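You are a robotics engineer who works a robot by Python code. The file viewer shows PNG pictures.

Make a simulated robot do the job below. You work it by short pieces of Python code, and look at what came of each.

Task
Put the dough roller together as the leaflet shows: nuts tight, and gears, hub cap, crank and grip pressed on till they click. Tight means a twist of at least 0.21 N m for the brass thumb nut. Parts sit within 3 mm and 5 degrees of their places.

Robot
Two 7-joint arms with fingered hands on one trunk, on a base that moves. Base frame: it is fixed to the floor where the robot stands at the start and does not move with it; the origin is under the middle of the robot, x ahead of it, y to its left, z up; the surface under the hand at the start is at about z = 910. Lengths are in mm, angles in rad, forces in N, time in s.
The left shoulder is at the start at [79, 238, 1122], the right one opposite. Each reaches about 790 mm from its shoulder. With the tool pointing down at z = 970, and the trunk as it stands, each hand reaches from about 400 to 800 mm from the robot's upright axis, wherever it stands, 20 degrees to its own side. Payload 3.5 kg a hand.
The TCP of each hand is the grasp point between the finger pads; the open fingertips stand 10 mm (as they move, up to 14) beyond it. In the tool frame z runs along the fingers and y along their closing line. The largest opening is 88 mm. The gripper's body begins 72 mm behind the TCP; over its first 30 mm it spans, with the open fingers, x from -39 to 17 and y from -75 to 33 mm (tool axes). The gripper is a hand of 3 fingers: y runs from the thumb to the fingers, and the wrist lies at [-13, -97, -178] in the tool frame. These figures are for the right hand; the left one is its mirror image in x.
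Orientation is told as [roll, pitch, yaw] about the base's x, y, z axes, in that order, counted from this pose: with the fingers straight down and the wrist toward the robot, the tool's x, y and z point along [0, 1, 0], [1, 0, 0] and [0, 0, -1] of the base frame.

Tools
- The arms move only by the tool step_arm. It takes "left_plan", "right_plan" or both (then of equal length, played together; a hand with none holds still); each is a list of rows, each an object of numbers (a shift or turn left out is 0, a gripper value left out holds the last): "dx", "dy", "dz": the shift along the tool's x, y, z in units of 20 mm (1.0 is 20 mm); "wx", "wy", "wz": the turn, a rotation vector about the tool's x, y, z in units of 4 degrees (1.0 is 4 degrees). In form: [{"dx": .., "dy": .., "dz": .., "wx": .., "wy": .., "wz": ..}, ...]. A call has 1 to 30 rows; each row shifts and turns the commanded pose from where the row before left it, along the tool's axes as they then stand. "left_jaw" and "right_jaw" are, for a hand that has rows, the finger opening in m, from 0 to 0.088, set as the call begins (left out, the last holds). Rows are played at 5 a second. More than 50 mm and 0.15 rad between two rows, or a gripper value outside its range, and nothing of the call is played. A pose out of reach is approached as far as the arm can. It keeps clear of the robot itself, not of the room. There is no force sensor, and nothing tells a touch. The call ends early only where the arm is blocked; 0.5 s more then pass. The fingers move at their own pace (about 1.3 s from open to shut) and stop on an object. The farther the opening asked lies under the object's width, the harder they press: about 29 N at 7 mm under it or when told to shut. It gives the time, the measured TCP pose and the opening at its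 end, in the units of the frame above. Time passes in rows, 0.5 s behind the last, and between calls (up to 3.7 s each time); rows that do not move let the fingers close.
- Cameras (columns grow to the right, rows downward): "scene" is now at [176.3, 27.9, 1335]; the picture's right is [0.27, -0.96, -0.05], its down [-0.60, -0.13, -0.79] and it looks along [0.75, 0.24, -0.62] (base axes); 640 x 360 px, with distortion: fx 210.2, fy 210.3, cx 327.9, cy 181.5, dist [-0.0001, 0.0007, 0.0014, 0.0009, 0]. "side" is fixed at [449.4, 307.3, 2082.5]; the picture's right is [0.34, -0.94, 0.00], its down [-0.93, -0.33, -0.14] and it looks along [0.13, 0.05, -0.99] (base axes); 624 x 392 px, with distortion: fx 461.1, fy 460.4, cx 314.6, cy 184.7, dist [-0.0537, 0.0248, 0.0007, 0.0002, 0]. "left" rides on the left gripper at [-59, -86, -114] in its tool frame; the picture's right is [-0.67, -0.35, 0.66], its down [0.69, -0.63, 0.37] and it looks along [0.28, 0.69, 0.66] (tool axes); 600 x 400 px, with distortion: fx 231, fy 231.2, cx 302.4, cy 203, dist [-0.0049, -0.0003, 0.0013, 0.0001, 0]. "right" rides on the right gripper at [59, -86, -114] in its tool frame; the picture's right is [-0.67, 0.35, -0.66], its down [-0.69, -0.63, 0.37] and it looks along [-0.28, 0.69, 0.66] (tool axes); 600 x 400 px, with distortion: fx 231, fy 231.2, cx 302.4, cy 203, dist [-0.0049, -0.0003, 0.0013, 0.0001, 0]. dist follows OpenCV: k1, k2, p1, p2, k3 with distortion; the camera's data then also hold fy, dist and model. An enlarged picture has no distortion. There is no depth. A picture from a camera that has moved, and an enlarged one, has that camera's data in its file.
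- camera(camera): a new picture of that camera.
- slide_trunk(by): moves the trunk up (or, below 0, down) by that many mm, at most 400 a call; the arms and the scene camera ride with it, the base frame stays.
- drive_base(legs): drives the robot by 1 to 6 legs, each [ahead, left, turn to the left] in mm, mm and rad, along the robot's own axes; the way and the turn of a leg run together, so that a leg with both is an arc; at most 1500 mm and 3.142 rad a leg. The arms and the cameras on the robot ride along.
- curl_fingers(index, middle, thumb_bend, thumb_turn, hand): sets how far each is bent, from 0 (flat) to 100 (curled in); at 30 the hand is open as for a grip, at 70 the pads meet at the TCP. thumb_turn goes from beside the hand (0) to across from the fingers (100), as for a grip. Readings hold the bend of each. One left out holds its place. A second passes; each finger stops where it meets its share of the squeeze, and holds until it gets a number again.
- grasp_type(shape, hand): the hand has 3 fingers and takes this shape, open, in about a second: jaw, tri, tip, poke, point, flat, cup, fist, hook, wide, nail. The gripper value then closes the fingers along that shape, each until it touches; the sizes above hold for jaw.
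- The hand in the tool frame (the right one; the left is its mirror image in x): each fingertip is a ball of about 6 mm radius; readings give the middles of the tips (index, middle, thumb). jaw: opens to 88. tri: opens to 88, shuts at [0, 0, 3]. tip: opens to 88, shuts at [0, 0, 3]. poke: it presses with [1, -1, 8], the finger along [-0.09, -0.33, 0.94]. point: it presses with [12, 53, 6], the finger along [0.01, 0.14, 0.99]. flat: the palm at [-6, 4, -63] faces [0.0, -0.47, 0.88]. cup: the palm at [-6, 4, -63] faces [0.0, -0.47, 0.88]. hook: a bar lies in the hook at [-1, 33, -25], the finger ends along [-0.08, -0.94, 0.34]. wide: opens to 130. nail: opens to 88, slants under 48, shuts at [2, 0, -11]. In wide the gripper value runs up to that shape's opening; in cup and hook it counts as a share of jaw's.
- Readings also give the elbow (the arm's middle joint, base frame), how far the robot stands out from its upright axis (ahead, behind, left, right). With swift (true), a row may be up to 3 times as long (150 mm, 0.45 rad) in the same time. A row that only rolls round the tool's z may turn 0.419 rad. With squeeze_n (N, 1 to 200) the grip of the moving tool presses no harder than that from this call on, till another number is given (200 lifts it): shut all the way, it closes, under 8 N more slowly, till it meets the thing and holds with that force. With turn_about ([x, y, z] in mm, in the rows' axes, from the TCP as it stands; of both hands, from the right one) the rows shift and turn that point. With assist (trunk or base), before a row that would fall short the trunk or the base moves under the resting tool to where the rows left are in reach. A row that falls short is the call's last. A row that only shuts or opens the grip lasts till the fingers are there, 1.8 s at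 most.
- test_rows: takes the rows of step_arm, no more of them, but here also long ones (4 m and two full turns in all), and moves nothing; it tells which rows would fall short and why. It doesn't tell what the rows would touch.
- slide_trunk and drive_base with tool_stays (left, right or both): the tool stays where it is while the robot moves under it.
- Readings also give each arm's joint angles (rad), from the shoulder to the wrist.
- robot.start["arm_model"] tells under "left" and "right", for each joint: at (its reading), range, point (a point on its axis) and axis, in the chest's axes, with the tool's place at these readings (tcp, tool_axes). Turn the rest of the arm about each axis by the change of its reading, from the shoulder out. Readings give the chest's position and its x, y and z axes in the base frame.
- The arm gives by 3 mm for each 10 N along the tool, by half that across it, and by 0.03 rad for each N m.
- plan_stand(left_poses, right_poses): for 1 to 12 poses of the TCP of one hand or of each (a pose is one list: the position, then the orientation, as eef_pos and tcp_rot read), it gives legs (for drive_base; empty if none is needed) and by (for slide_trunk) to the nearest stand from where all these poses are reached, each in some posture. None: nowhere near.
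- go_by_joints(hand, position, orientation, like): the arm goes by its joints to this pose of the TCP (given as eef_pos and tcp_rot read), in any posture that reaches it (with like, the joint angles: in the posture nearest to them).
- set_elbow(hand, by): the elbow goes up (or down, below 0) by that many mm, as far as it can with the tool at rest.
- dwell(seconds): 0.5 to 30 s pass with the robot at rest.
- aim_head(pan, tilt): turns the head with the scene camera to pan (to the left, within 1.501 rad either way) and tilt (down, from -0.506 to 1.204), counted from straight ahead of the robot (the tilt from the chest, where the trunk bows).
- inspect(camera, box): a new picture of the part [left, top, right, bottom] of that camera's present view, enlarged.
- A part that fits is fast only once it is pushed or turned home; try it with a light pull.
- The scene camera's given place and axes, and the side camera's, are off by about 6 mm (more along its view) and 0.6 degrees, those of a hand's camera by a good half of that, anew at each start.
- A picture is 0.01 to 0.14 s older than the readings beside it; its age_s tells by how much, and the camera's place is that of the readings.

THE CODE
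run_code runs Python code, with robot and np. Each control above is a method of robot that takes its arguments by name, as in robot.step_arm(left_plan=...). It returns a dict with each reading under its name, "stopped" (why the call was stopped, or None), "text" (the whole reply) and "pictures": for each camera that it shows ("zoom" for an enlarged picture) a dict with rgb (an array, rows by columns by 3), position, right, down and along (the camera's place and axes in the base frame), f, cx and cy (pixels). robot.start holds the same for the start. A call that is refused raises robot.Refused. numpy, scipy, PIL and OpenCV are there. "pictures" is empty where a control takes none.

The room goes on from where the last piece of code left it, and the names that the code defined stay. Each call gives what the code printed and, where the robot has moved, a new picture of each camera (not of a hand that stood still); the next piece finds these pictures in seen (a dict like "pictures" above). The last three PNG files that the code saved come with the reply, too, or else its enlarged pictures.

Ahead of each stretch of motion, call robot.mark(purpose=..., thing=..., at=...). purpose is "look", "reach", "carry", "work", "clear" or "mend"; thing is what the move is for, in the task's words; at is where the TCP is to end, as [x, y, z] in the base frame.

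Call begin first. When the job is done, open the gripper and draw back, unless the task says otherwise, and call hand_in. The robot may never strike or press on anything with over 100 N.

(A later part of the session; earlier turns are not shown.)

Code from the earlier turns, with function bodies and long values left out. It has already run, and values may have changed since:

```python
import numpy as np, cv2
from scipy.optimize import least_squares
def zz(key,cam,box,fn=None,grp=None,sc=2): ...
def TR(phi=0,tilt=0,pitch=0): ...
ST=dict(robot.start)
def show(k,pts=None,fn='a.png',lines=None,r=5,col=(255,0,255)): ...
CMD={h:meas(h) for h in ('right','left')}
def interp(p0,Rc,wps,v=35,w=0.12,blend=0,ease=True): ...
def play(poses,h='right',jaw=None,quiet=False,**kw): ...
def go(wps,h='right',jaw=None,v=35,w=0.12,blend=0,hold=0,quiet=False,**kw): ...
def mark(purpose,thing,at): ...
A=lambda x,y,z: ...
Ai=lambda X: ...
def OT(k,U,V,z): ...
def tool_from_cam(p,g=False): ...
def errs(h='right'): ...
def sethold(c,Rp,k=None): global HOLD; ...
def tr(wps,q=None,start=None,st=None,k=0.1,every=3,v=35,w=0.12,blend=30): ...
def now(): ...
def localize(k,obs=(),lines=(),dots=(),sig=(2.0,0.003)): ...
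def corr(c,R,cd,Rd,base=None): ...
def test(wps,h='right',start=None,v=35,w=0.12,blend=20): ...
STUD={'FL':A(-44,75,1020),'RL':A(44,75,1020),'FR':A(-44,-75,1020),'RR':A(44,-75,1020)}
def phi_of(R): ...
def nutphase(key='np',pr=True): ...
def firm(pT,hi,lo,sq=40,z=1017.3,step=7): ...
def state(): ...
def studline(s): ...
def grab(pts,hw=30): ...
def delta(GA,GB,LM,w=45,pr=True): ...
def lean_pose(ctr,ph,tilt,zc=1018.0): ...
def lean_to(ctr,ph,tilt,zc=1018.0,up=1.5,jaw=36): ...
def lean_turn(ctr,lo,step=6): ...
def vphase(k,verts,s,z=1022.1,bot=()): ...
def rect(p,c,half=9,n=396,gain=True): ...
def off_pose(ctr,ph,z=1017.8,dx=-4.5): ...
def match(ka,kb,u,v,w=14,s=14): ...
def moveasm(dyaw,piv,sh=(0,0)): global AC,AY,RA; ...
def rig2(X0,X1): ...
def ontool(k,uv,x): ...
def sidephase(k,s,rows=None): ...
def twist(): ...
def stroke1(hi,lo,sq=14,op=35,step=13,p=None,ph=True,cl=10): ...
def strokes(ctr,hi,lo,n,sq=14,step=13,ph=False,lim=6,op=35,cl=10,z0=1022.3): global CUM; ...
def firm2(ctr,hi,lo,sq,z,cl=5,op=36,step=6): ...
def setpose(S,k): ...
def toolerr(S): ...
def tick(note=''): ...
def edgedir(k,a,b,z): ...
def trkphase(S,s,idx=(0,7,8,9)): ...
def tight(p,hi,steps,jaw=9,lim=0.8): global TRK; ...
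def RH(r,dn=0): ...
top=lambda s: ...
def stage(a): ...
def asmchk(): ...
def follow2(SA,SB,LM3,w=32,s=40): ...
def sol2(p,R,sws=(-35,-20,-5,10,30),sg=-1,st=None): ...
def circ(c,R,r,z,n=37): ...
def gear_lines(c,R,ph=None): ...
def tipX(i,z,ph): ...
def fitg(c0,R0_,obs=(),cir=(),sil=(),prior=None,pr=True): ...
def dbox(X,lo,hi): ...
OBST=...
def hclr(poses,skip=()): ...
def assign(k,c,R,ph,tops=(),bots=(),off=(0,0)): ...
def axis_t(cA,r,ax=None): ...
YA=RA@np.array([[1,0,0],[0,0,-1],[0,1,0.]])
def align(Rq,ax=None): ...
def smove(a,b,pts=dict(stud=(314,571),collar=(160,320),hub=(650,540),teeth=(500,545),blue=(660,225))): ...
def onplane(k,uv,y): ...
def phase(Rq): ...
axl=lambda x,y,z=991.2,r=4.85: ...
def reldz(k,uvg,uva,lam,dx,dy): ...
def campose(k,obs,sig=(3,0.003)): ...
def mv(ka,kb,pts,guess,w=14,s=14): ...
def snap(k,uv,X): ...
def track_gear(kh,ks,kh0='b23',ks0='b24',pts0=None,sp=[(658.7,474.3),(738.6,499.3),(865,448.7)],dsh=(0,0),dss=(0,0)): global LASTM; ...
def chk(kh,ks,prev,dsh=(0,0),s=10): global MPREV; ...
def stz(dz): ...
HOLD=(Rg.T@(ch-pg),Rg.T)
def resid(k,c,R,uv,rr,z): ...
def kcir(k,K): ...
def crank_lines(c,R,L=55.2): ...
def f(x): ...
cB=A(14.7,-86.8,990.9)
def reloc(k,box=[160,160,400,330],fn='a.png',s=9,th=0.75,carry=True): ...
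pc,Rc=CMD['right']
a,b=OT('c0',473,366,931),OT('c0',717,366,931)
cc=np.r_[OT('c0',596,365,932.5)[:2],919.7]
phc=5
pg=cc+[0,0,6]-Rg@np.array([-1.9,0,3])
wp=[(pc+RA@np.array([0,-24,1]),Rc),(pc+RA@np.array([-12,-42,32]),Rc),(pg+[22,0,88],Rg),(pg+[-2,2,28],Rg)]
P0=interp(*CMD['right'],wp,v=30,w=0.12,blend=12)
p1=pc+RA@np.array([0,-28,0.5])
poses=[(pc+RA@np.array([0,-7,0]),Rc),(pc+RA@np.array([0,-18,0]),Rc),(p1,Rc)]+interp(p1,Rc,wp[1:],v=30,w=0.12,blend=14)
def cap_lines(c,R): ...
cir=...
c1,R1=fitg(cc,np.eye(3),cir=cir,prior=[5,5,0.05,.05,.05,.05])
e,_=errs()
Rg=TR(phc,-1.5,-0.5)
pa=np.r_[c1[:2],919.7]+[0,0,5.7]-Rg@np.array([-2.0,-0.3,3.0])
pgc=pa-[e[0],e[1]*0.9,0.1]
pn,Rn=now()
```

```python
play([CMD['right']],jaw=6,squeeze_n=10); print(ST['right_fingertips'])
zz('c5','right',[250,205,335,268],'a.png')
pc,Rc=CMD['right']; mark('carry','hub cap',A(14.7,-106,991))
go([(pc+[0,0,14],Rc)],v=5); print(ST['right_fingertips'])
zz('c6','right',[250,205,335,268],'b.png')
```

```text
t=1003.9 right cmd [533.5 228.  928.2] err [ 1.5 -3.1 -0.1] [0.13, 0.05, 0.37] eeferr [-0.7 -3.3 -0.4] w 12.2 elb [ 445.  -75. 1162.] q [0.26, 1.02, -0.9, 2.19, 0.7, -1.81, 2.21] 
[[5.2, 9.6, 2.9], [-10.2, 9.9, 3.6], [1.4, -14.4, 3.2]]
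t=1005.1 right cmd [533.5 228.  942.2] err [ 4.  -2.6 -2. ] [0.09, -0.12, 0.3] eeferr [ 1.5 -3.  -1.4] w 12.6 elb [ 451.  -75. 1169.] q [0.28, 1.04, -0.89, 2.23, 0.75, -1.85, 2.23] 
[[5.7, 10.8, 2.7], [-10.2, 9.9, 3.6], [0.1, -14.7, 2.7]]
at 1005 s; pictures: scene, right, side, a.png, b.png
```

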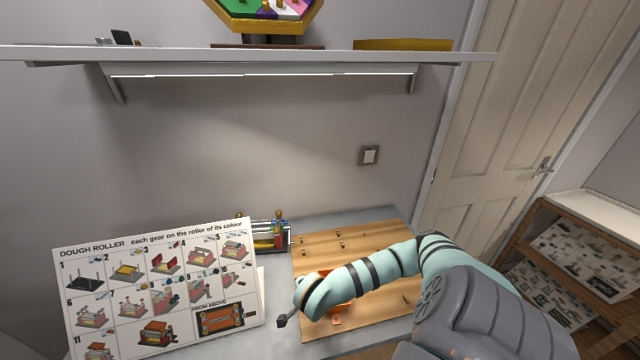

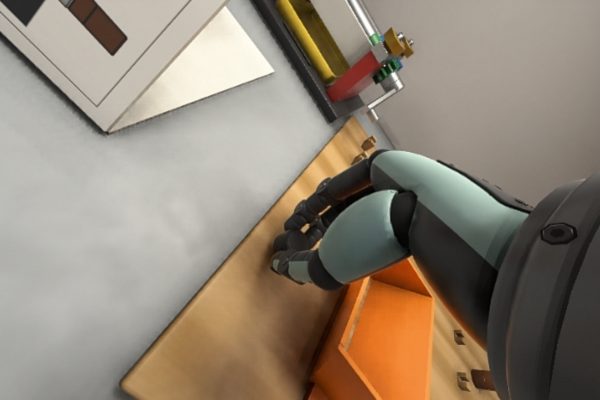

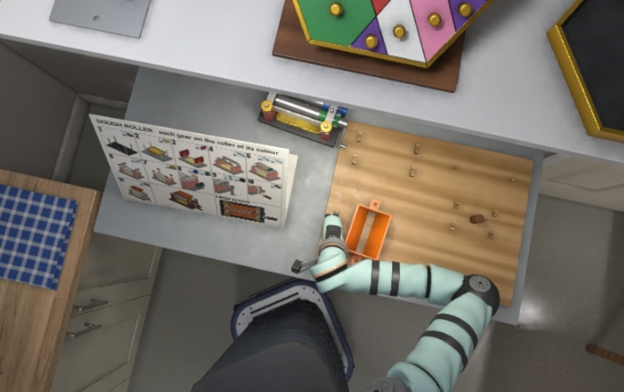

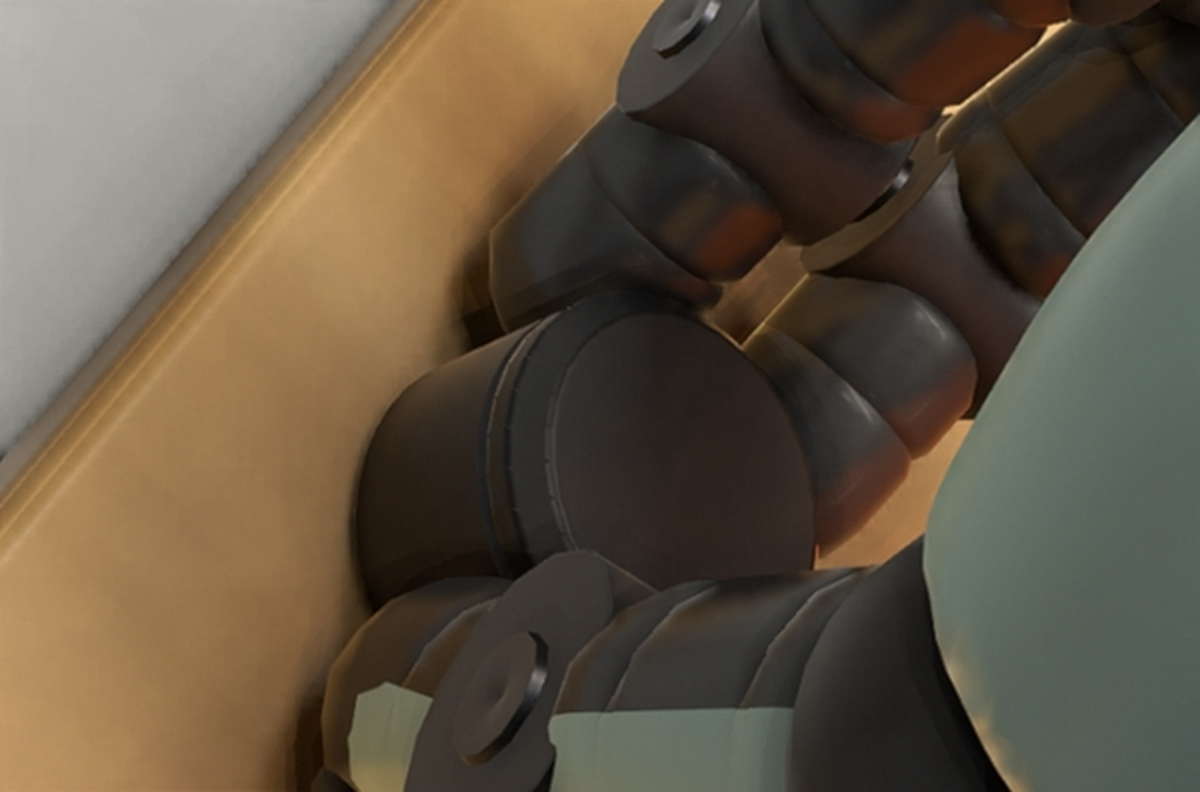

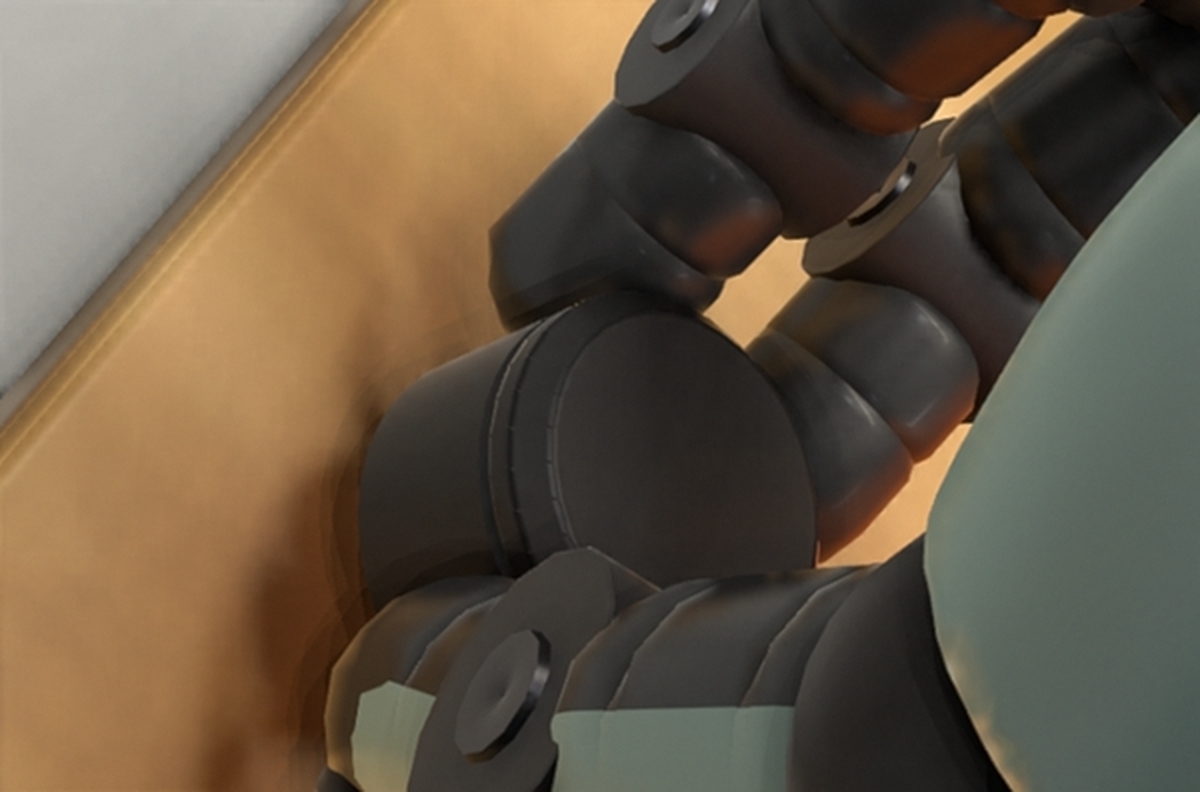

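```python
C4=dict(bot=[(373,520),(390,435),(385,615),(440,708)],gro=[(501,470),(515,380),(560,322),(525,600)],flat=[(566,460),(590,365),(590,570),(650,645),(730,667),(800,630)])
def f(x):
    c=np.array([x[0],x[1],919.7+x[5]]); r=[]
    for n,(rr,z) in dict(bot=(10.5,0.0),gro=(10.5,x[2]),flat=(x[3],x[4])).items(): r+=[resid('c4',c,np.eye(3),np.array(uv,float),rr,z) for uv in C4[n]]
    return np.array(r+[(x[3]-8.85)*20,x[5]*2])
s=least_squares(f,[535,223,10,8.85,12.9,0.1],diff_step=1e-4,x_scale=1); print(s.x.round(2).tolist(),s.fun.round(0)); CD=s.x[2:5]
def ccir(k,K): return [(k,uv,rr,z) for n,(rr,z) in dict(bot=(10.5,0.0),gro=(10.5,CD[0]),flat=(CD[1],CD[2])).items() for uv in K.get(n,[])]
def cap_lines(c,R): return [circ(c,R,10.5,0),circ(c,R,10.5,CD[0]),circ(c,R,CD[1],CD[2])]
C6=dict(bot=[(359,510),(372,435),(410,388),(372,600)],gro=[(484,470),(498,380),(531,328),(498,560)],flat=[(557,460),(576,365),(640,316),(573,535),(750,352),(805,460),(815,540)])
pn,Rn=tool_from_cam('c6',True); c0=pn+Rn@np.array([-2,-1,8.2])
c2,R2=fitg(c0,np.eye(3),cir=ccir('c6',C6),sil=[('c6',(470,354),10.5)],prior=[2,2,1,1,1,1])
sethold(c2,R2,'c6'); print(HOLD[0],HOLD[1][:,2].round(3).tolist()); show('c6',None,'a.png',cap_lines(c2,R2))
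pc,Rc=CMD['right']; pt,Rt=axis_t(A(14.7,-128,993),78)
wp=[(pc+[6,0,72],Rc),(pt-RA[:,1]*24+[-12,0,30],Rt),(pt,Rt)]
test(wp); poses=interp(*CMD['right'],wp,v=30,w=0.11,blend=22); hclr(poses); tr(wp+[(pt+RA[:,1]*38,Rt)],k=0,every=0)
print([Ai(p).round(0).tolist() for p,_ in poses[-8:]])
```

```text
[533.97, 223.84, 10.32, 8.77, 13.33, 0.58] [ 3.  1. -1. -3.  4. -1. -3. -3.  2. -0. -1. -2.  3. -1. -2.  1.]
fit [535.5 224.8 933. ] [-0.4, 0.42, 0.02] sd [0.2, 0.09, 0.21, 0.18, 0.25, 1.0] res [ 1. -2.  2.  1. -2. -2. -3. -6.  3.  3.  1.  3. -5.  2.  2. -2. -1.  1.  1. -0.  0.  0.]
[-0.3 -2.2  7.2] [-0.019, 0.019, -1.0]
22 rows: every row is in reach | hand clr 61
    k 0.0 e0.00 st0.16 c61 [0.5, 0.8, -0.2, 0.7, 2.1, -1.2, 1.8]
    k 0.1 e0.00 st0.16 c61 [0.5, 0.8, -0.1, 0.7, 2.0, -1.3, 1.8]
    k 0.3 e0.00 st0.16 c61 [0.5, 0.7, 0.0, 0.7, 2.0, -1.3, 1.8]
{'board': 20, 'table': 30, 'hopper': 30, 'grip': 180, 'crad': 15, 'crad2': 68, 'crad1': 56, 'karm': 12, 'asm': 54, 'plate': 52, 'wall': 61}
   22 [821. 256. 991.] [0.6, 0.77, -0.21, 0.67, 2.07, -1.17, 1.81] e 0.0 sw -37 elb [ 498.   27. 1166.] clr 56
   maxerr 0.0 maxstep 0.15 minclr 56
[[-67.0, -161.0, 1019.0], [-53.0, -161.0, 1020.0], [-39.0, -161.0, 1020.0], [-25.0, -161.0, 1020.0], [-12.0, -161.0, 1021.0], [1.0, -158.0, 1018.0], [11.0, -144.0, 1002.0], [16.0, -135.0, 991.0]]
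at 1005 s; pictures: scene, side, a.png
```

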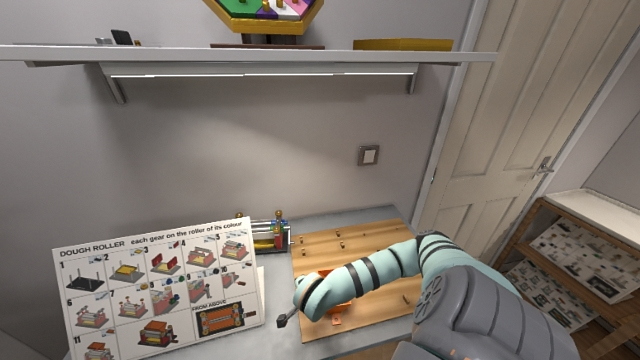

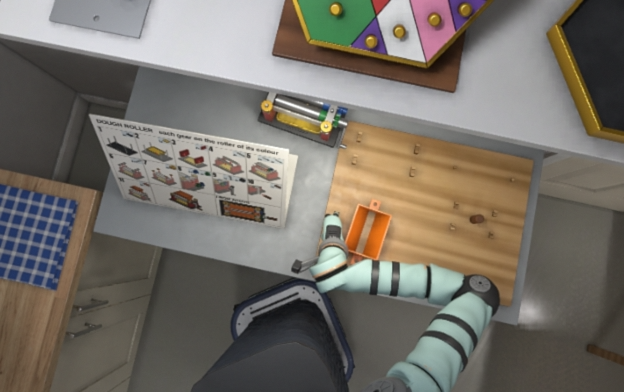

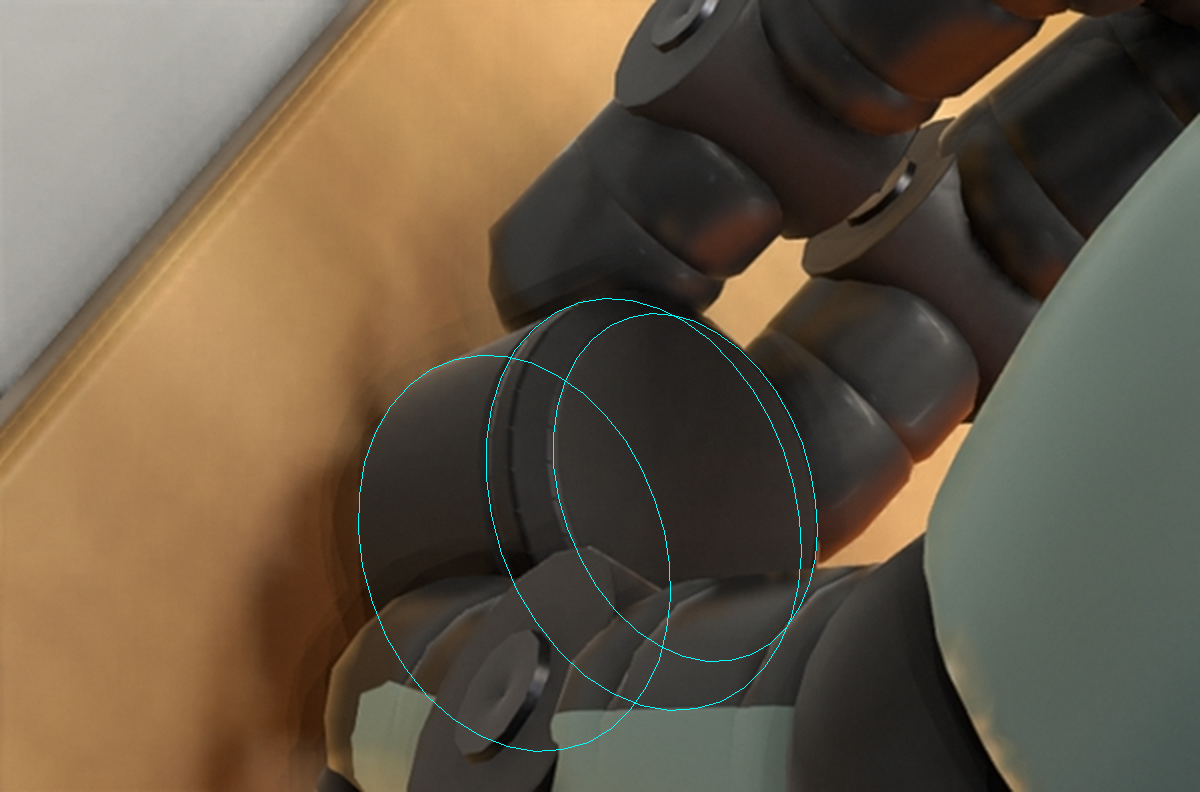

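```python
pt,Rt=axis_t(A(14.0,-123,993),72)
wp=[(pc+[6,0,72],Rc),(pt-RA[:,1]*26+[-8,0,30],Rt),(pt,Rt)]
go(wp,v=28,w=0.11,blend=18); print(ST['right_fingertips'])
zz('c7','right',[160,170,380,360],'a.png'); zz('c8','right',[235,205,335,285],'b.png'); zz('c9','side',[328,102,368,132],'c.png')
```

```text
t=1010.4 right cmd [816.1 223.1 991.2] err [ 3.7 -1.7 -1.6] [-0.34, 0.17, 0.44] eeferr [ 1.1 -2.4  0.3] w 12.7 elb [ 484.   -6. 1157.] q [0.48, 0.83, -0.18, 0.8, 2.1, -1.11, 1.71] 
[[5.7, 10.8, 2.7], [-8.7, 10.6, 2.9], [0.1, -14.7, 2.7]]
at 1010 s; pictures: scene, right, side, a.png, b.png, c.png
```

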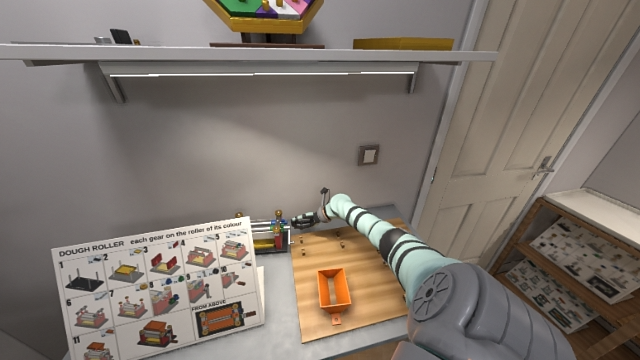

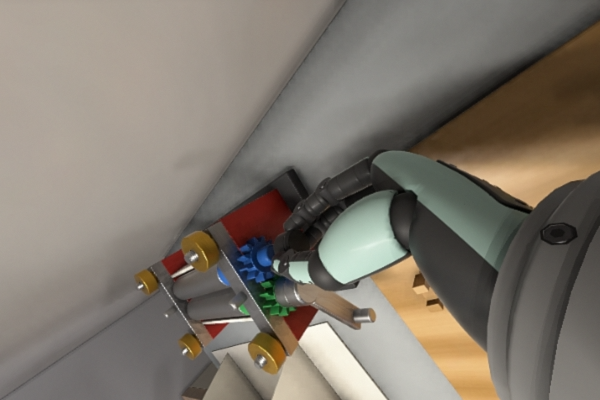

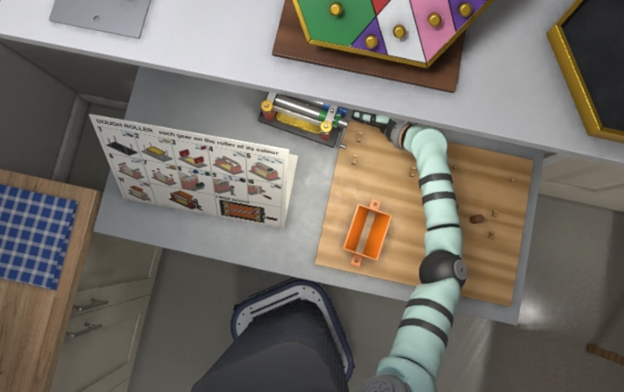

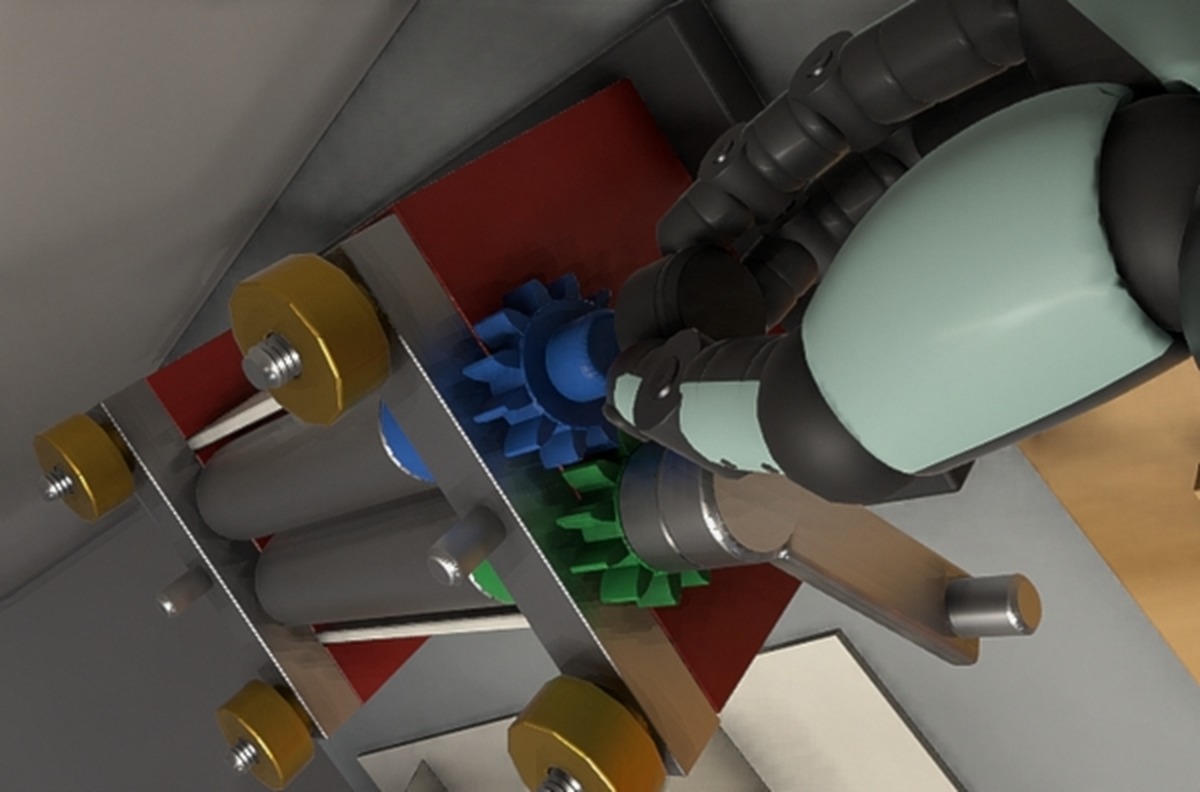

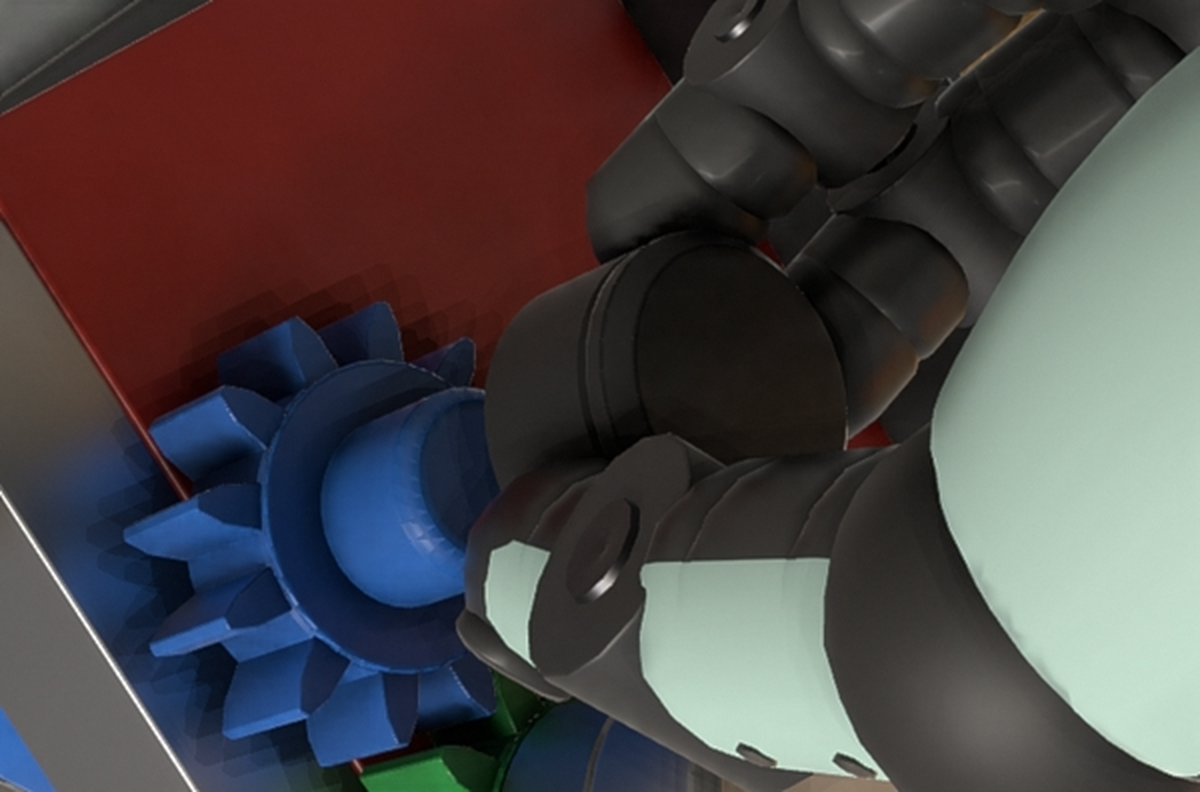

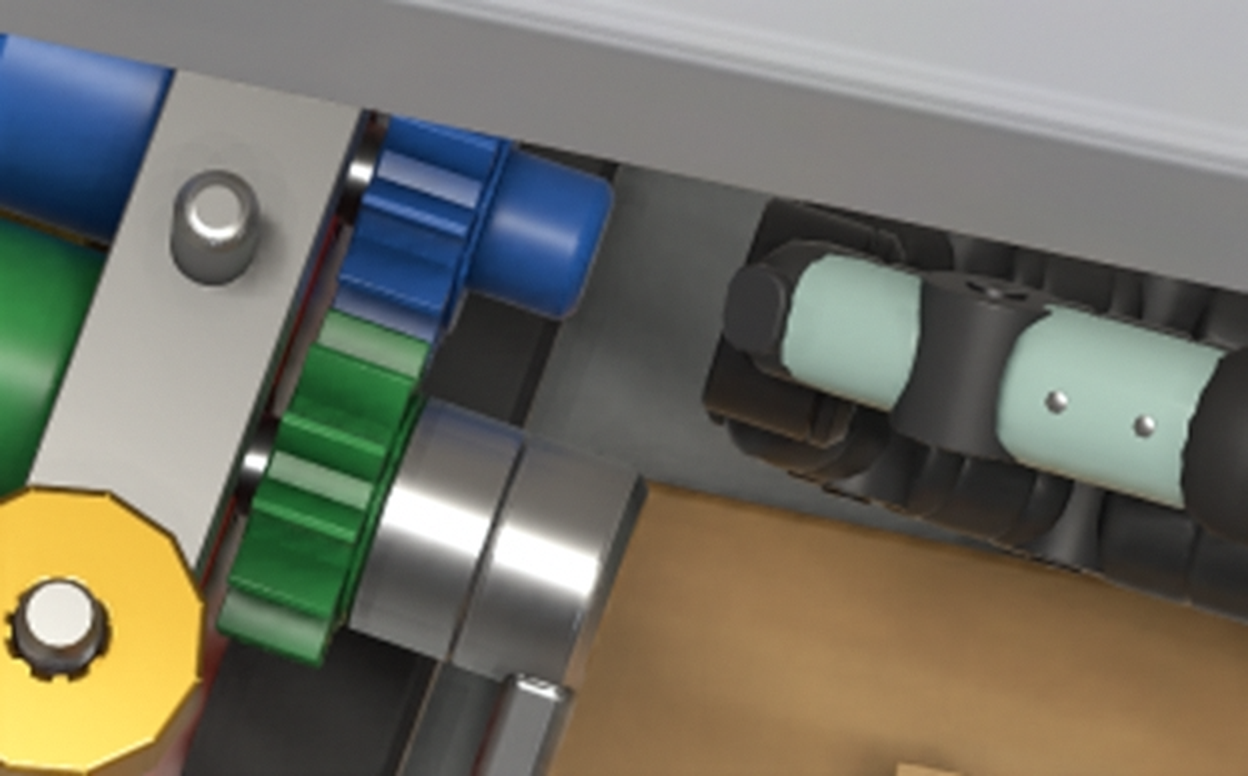

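```python
obs=[('c7',(393,205),A(55,-84.3,997.6)),('c7',(626,79),A(55,-84.3,927.6)),('c7',(718,713),A(-55,-84.3,997.6)),('c7',(257,369),np.r_[STUD['RR'][:2],1027.6]),('c7',(47,490),np.r_[STUD['RL'][:2],1027.6]),('c7',(237,761),np.r_[STUD['FL'][:2],1027.6]),('c7',(441,568),A(0,-74.6,1019.6)),('c7',(167,604),A(1,76,1019.6))]
localize('c7',obs,sig=(3,0.004))
obb=assign('c8',cB,YA,20.5,[(295,317),(384,303),(470,339),(217,391),(199,507),(231,628),(306,718),(408,746),(493,713)],[(218,359),(150,428),(124,534),(151,651),(226,736),(321,764)])
# blue gear as seen by the hand camera
cBh,RBh=fitg(cB,YA,obb,prior=[3,3,3,.5,.5,5]); print('blue',Ai(cBh))
pn,Rn=tool_from_cam('c8',True); c0=pn+Rn@HOLD[0]; Rq=Rn@HOLD[1]
C8=dict(bot=[(485,405),(497,342),(530,302),(497,480)],gro=[(581,370),(594,300),(618,258),(596,445)],flat=[(637,365),(652,290),(700,247),(650,425),(790,275),(835,360),(846,430)])
c3,R3=fitg(c0,Rq,cir=ccir('c8',C8),sil=[('c8',(575,278),10.5)],prior=[3,3,3,2,2,1]); print('cap',Ai(c3),(RA.T@R3[:,2]).round(3).tolist())
S=lambda k,u,v,z=991:Ai(OT(k,u,v,z))
a,b=S('c9',772,197),S('c9',703,408); h1,h2=S('c9',606,178),S('c9',563,317); print('side cap',(a+b)/2,np.degrees(np.arctan2(a[1]-b[1],a[0]-b[0])),np.linalg.norm(a-b),'hub',(h1+h2)/2,np.linalg.norm(h1-h2))
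show('c8',None,'a.png',gear_lines(cBh,RBh,20.5)+cap_lines(c3,R3)); show('c9',None,'c.png',gear_lines(cB,YA)+cap_lines(c3,R3))
```

```text
loc [-1.7  1.5 -0.4] [0.18, 0.21, 0.01] res [-1.  6.  4. -1.  0.  1. -2.  1. -1.  0. -1.  2.  1. -8.  1. -1.]
fit [822.3 264.7 992.4] [-0.25, -3.2, -0.28] sd [0.04, 0.19, 0.13, 0.18, 0.11, 0.18] res [-2.  3. -0. -0.  1.  1.  7.  2. -1. -1. -3. -2. -0. -3. -3. -1.  1. -1.  1. -4. -1. -1. -1.  2. -0.  2. -0.  2.  2.  2.  0. -1.  1. -0. -6. -0.]
blue [ 15.7 -88.2 992.4]
fit [817.5 230.4 991.5] [-0.62, 0.08, 0.82] sd [0.05, 0.27, 0.28, 0.37, 1.98, 0.25] res [ 1. -1.  1.  0. -1.  1. -2. -2.  2.  3. -1.  0. -3.  3. -0. -2. -0. -0.  0. -0.  0.  1.]
cap [  15.5 -122.9  991.5] [0.022, -1.0, 0.015]
side cap [  15.6 -122.4  991. ] 1.6422935342257352 21.678694312019235 hub [  15.8 -107.   991. ] 14.221832584772645
at 1010 s; pictures: a.png, c.png
```

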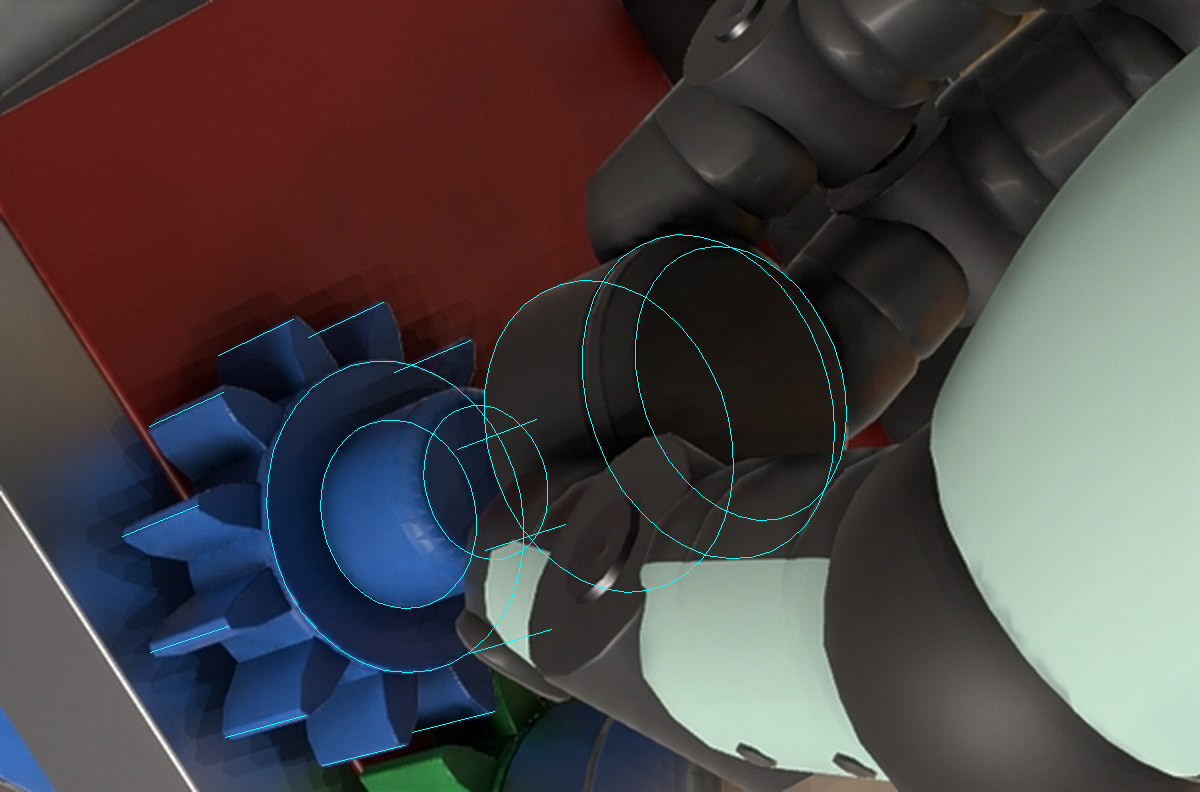

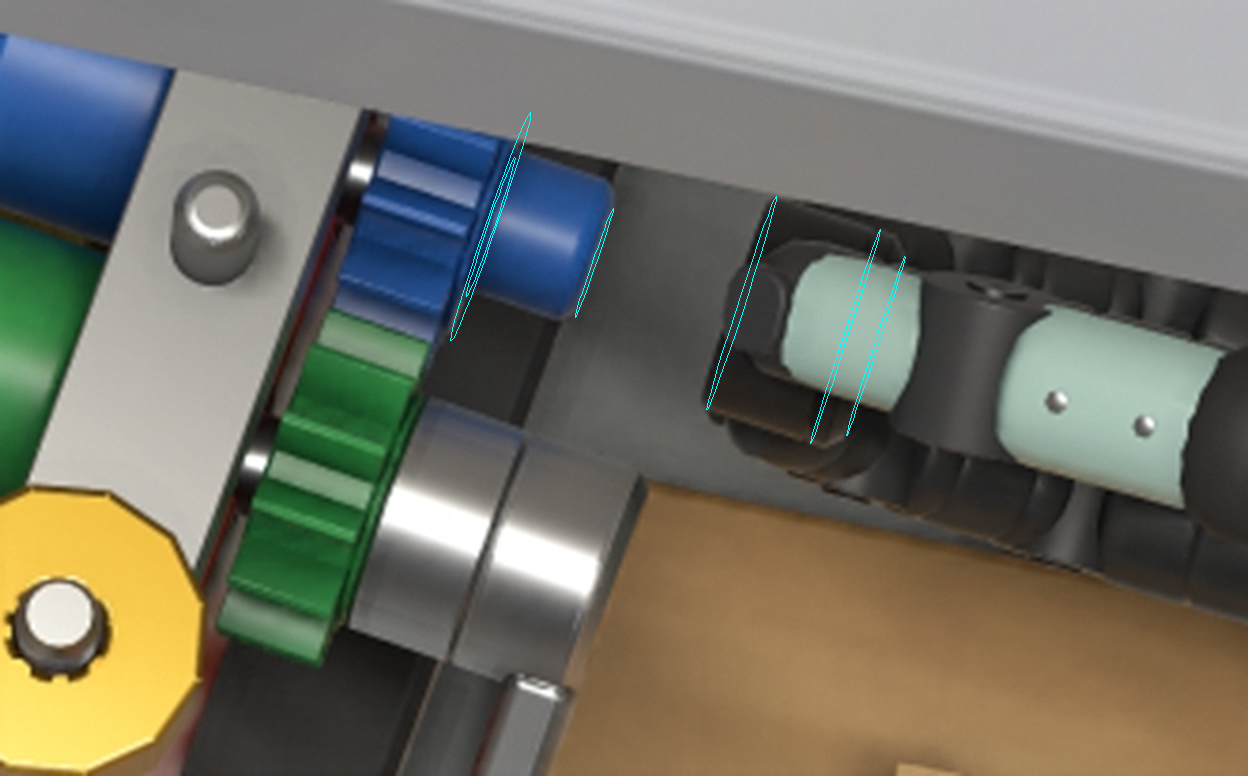

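```python
ck=A(15.5,-122.4,991.1); Rd=align(R3); HK=(Rn.T@(ck-pn),Rn.T@R3)
REF=dict(k='c7',px=[(393,205),(626,79),(718,713),(257,369),(47,490),(441,568),(167,604),(465,371),(474,417),(505,456),(476,328),(558,522),(571,570),(602,600),(148,378),(362,703)])
Xa=[obs[i][2] for i in (0,1,2,3,4,6,7)]+[A(17,-87,1006),A(9,-87,1006),A(3,-87,1001),A(25,-87,1003),A(-6,-87,1004),A(-14,-87,1007),A(-22,-87,1005),A(55,66,997.6),A(-55,66,997.6)]
REF['X']=[snap('c7',uv,X) for uv,X in zip(REF['px'],Xa)]; print([round(np.linalg.norm(a-b),1) for a,b in zip(Xa,REF['X'])])
p2,R2_=corr(ck,R3,A(15.4,-110.8,991.2),Rd)
go([(p2,R2_)],v=4,w=0.03)
c7,R7=reloc('c10',box=[160,170,380,360]); show('c10',None,'a.png',cap_lines(c7,R7))
zz('c11','side',[328,102,368,132]); show('c11',None,'c.png',cap_lines(c7,R7))
```

```text
[np.float64(1.0), np.float64(1.0), np.float64(0.1), np.float64(0.3), np.float64(0.3), np.float64(1.2), np.float64(0.4), np.float64(8.1), np.float64(8.6), np.float64(7.2), np.float64(6.6), np.float64(0.9), np.float64(0.8), np.float64(1.0), np.float64(1.0), np.float64(0.8)]
t=1011.5 right cmd [817.4 234.7 991.2] err [ 2.3 -1.7 -0.8] [-0.27, 0.19, 0.3] eeferr [ 1.8 -0.8 -0.3] w 12.5 elb [ 479.   -4. 1154.] q [0.47, 0.82, -0.19, 0.83, 2.08, -1.05, 1.73] 
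16 loc [-0.3  1.8 -0.6] [0.16, 0.19, -0.05] res [ 1. -1. -1.  1. -0. -1. -0.  0.  0.  0. -1.  1.  0.  0.  1.  0. -0.  0. -1.  0.  1.  0. -0. -0.  1.  1.  0. -0.  0. -0. -0.  0.]
part [  15.5 -110.5  991.7] [-0.004, -1.0, -0.001]
at 1011 s; pictures: scene, right, side, a.png, c.png
```

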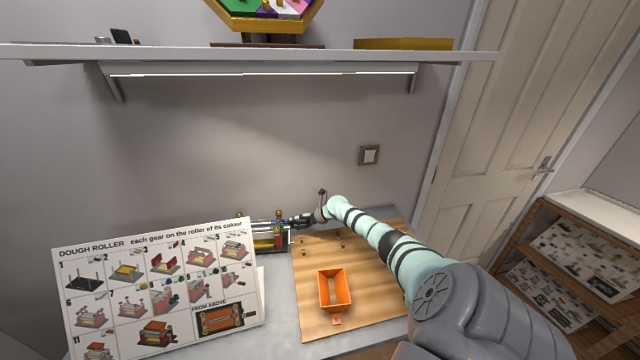

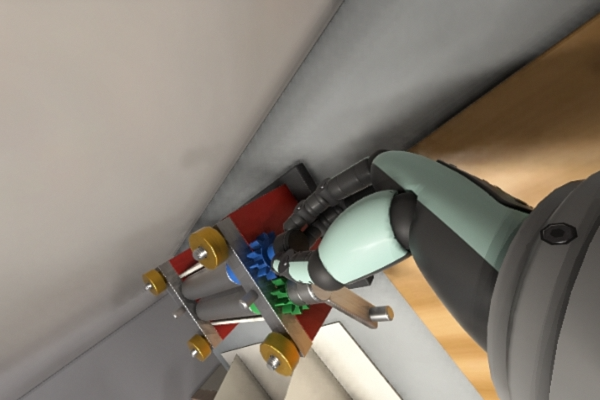

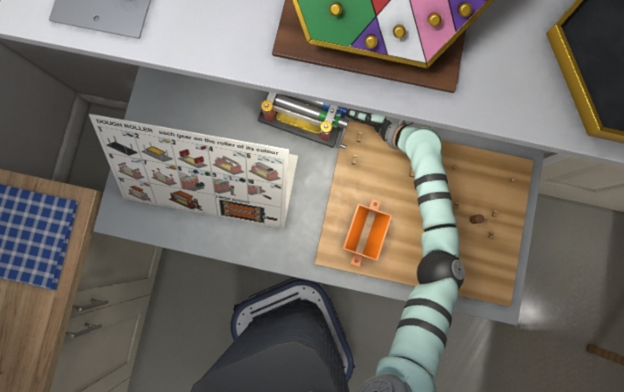

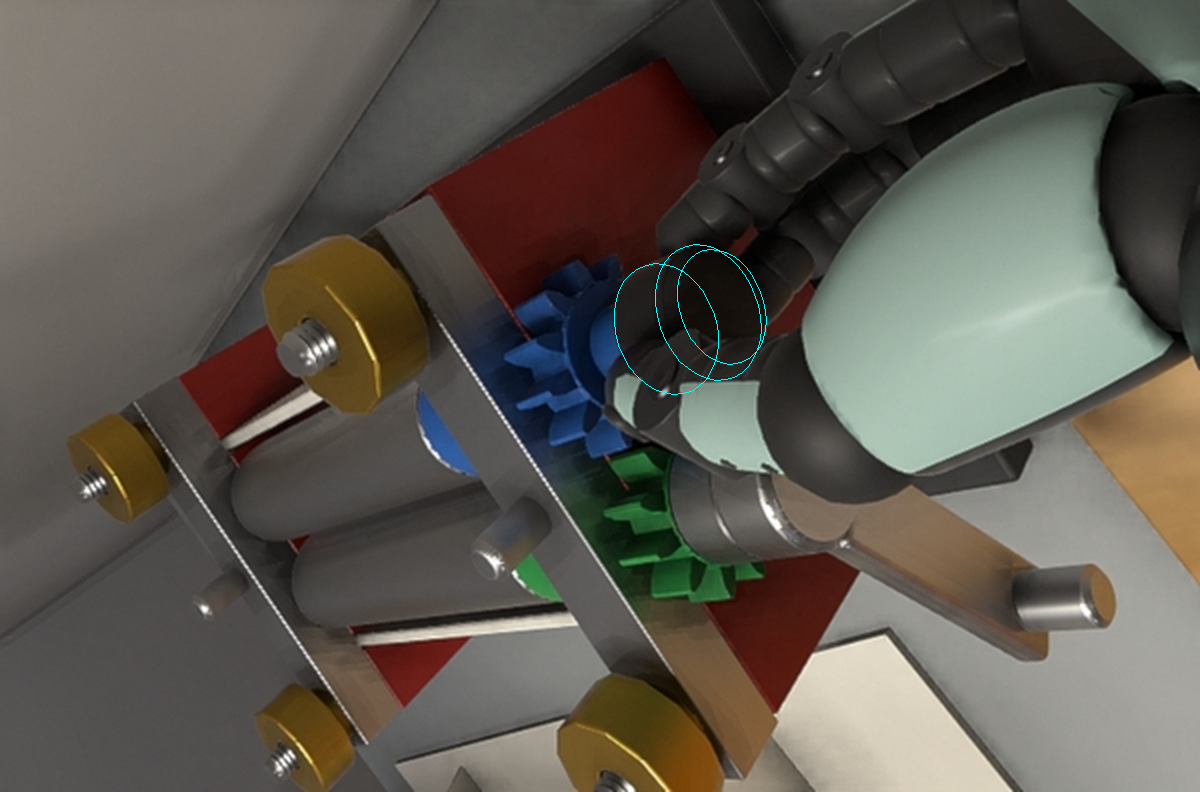

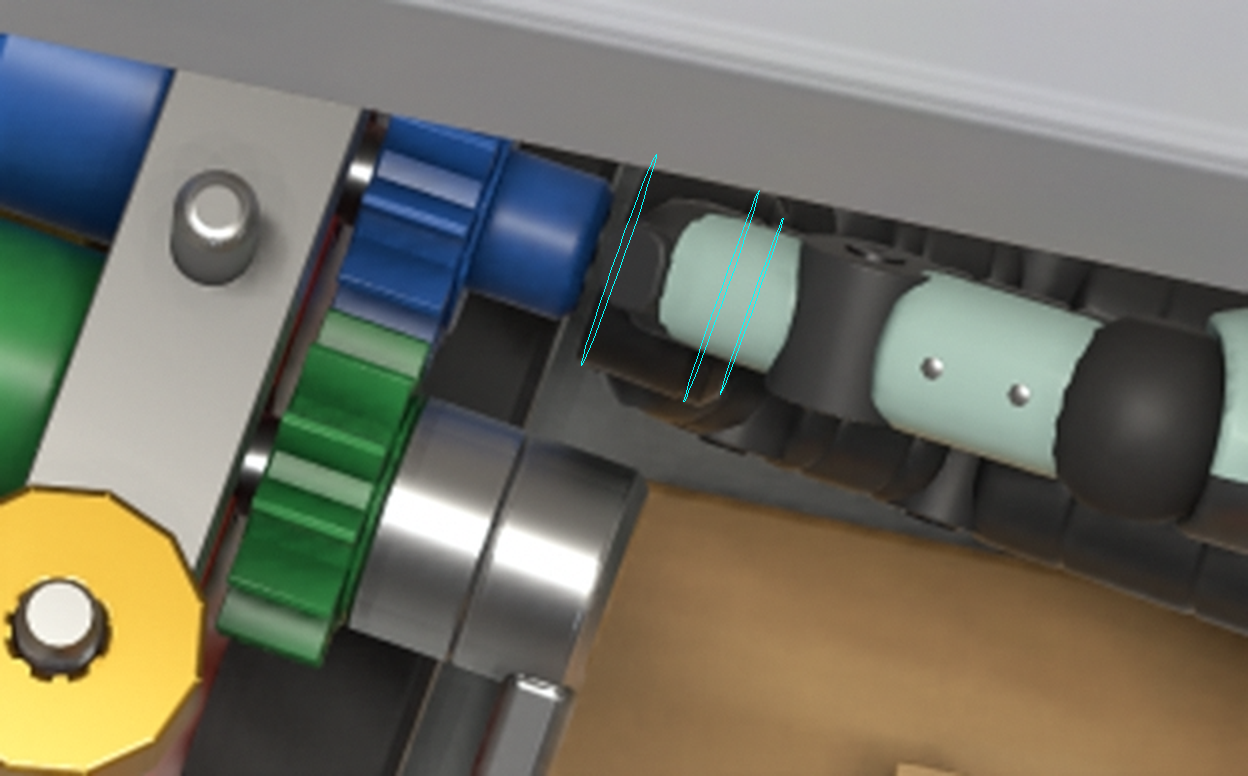

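```python
pc,Rc=CMD['right']; mark('work','hub cap',pc+RA[:,1]*20)
go([(pc+RA@np.array([-0.2,8.0,-0.5]),Rc)],v=2.5)
c7,R7=reloc('c12',box=[160,170,380,360]); show('c12',None,'a.png',cap_lines(c7,R7))
zz('c13','side',[328,102,368,132]); show('c13',None,'c.png',cap_lines(c7,R7))
```

```text
t=1012.7 right cmd [818.2 242.6 990.7] err [ 3.2 -1.9 -3. ] [-0.36, 0.15, 0.3] eeferr [ 3.2 -2.  -2. ] w 12.5 elb [ 485.    1. 1153.] q [0.49, 0.81, -0.2, 0.81, 2.07, -1.05, 1.73] 
16 loc [-0.6  0.7  1.1] [0.28, 0.33, -0.02] res [-1. -0. -1.  1. -1.  1. -1.  0.  0.  0. -2.  0.  0. -0.  5. -2. -0.  1.  0.  1.  1. -0. -1. -1. -0. -0. -0. -1. -1.  0.  1. -1.]
part [  15.7 -103.7  991. ] [-0.003, -1.0, -0.001]
at 1013 s; pictures: scene, right, side, a.png, c.png
```

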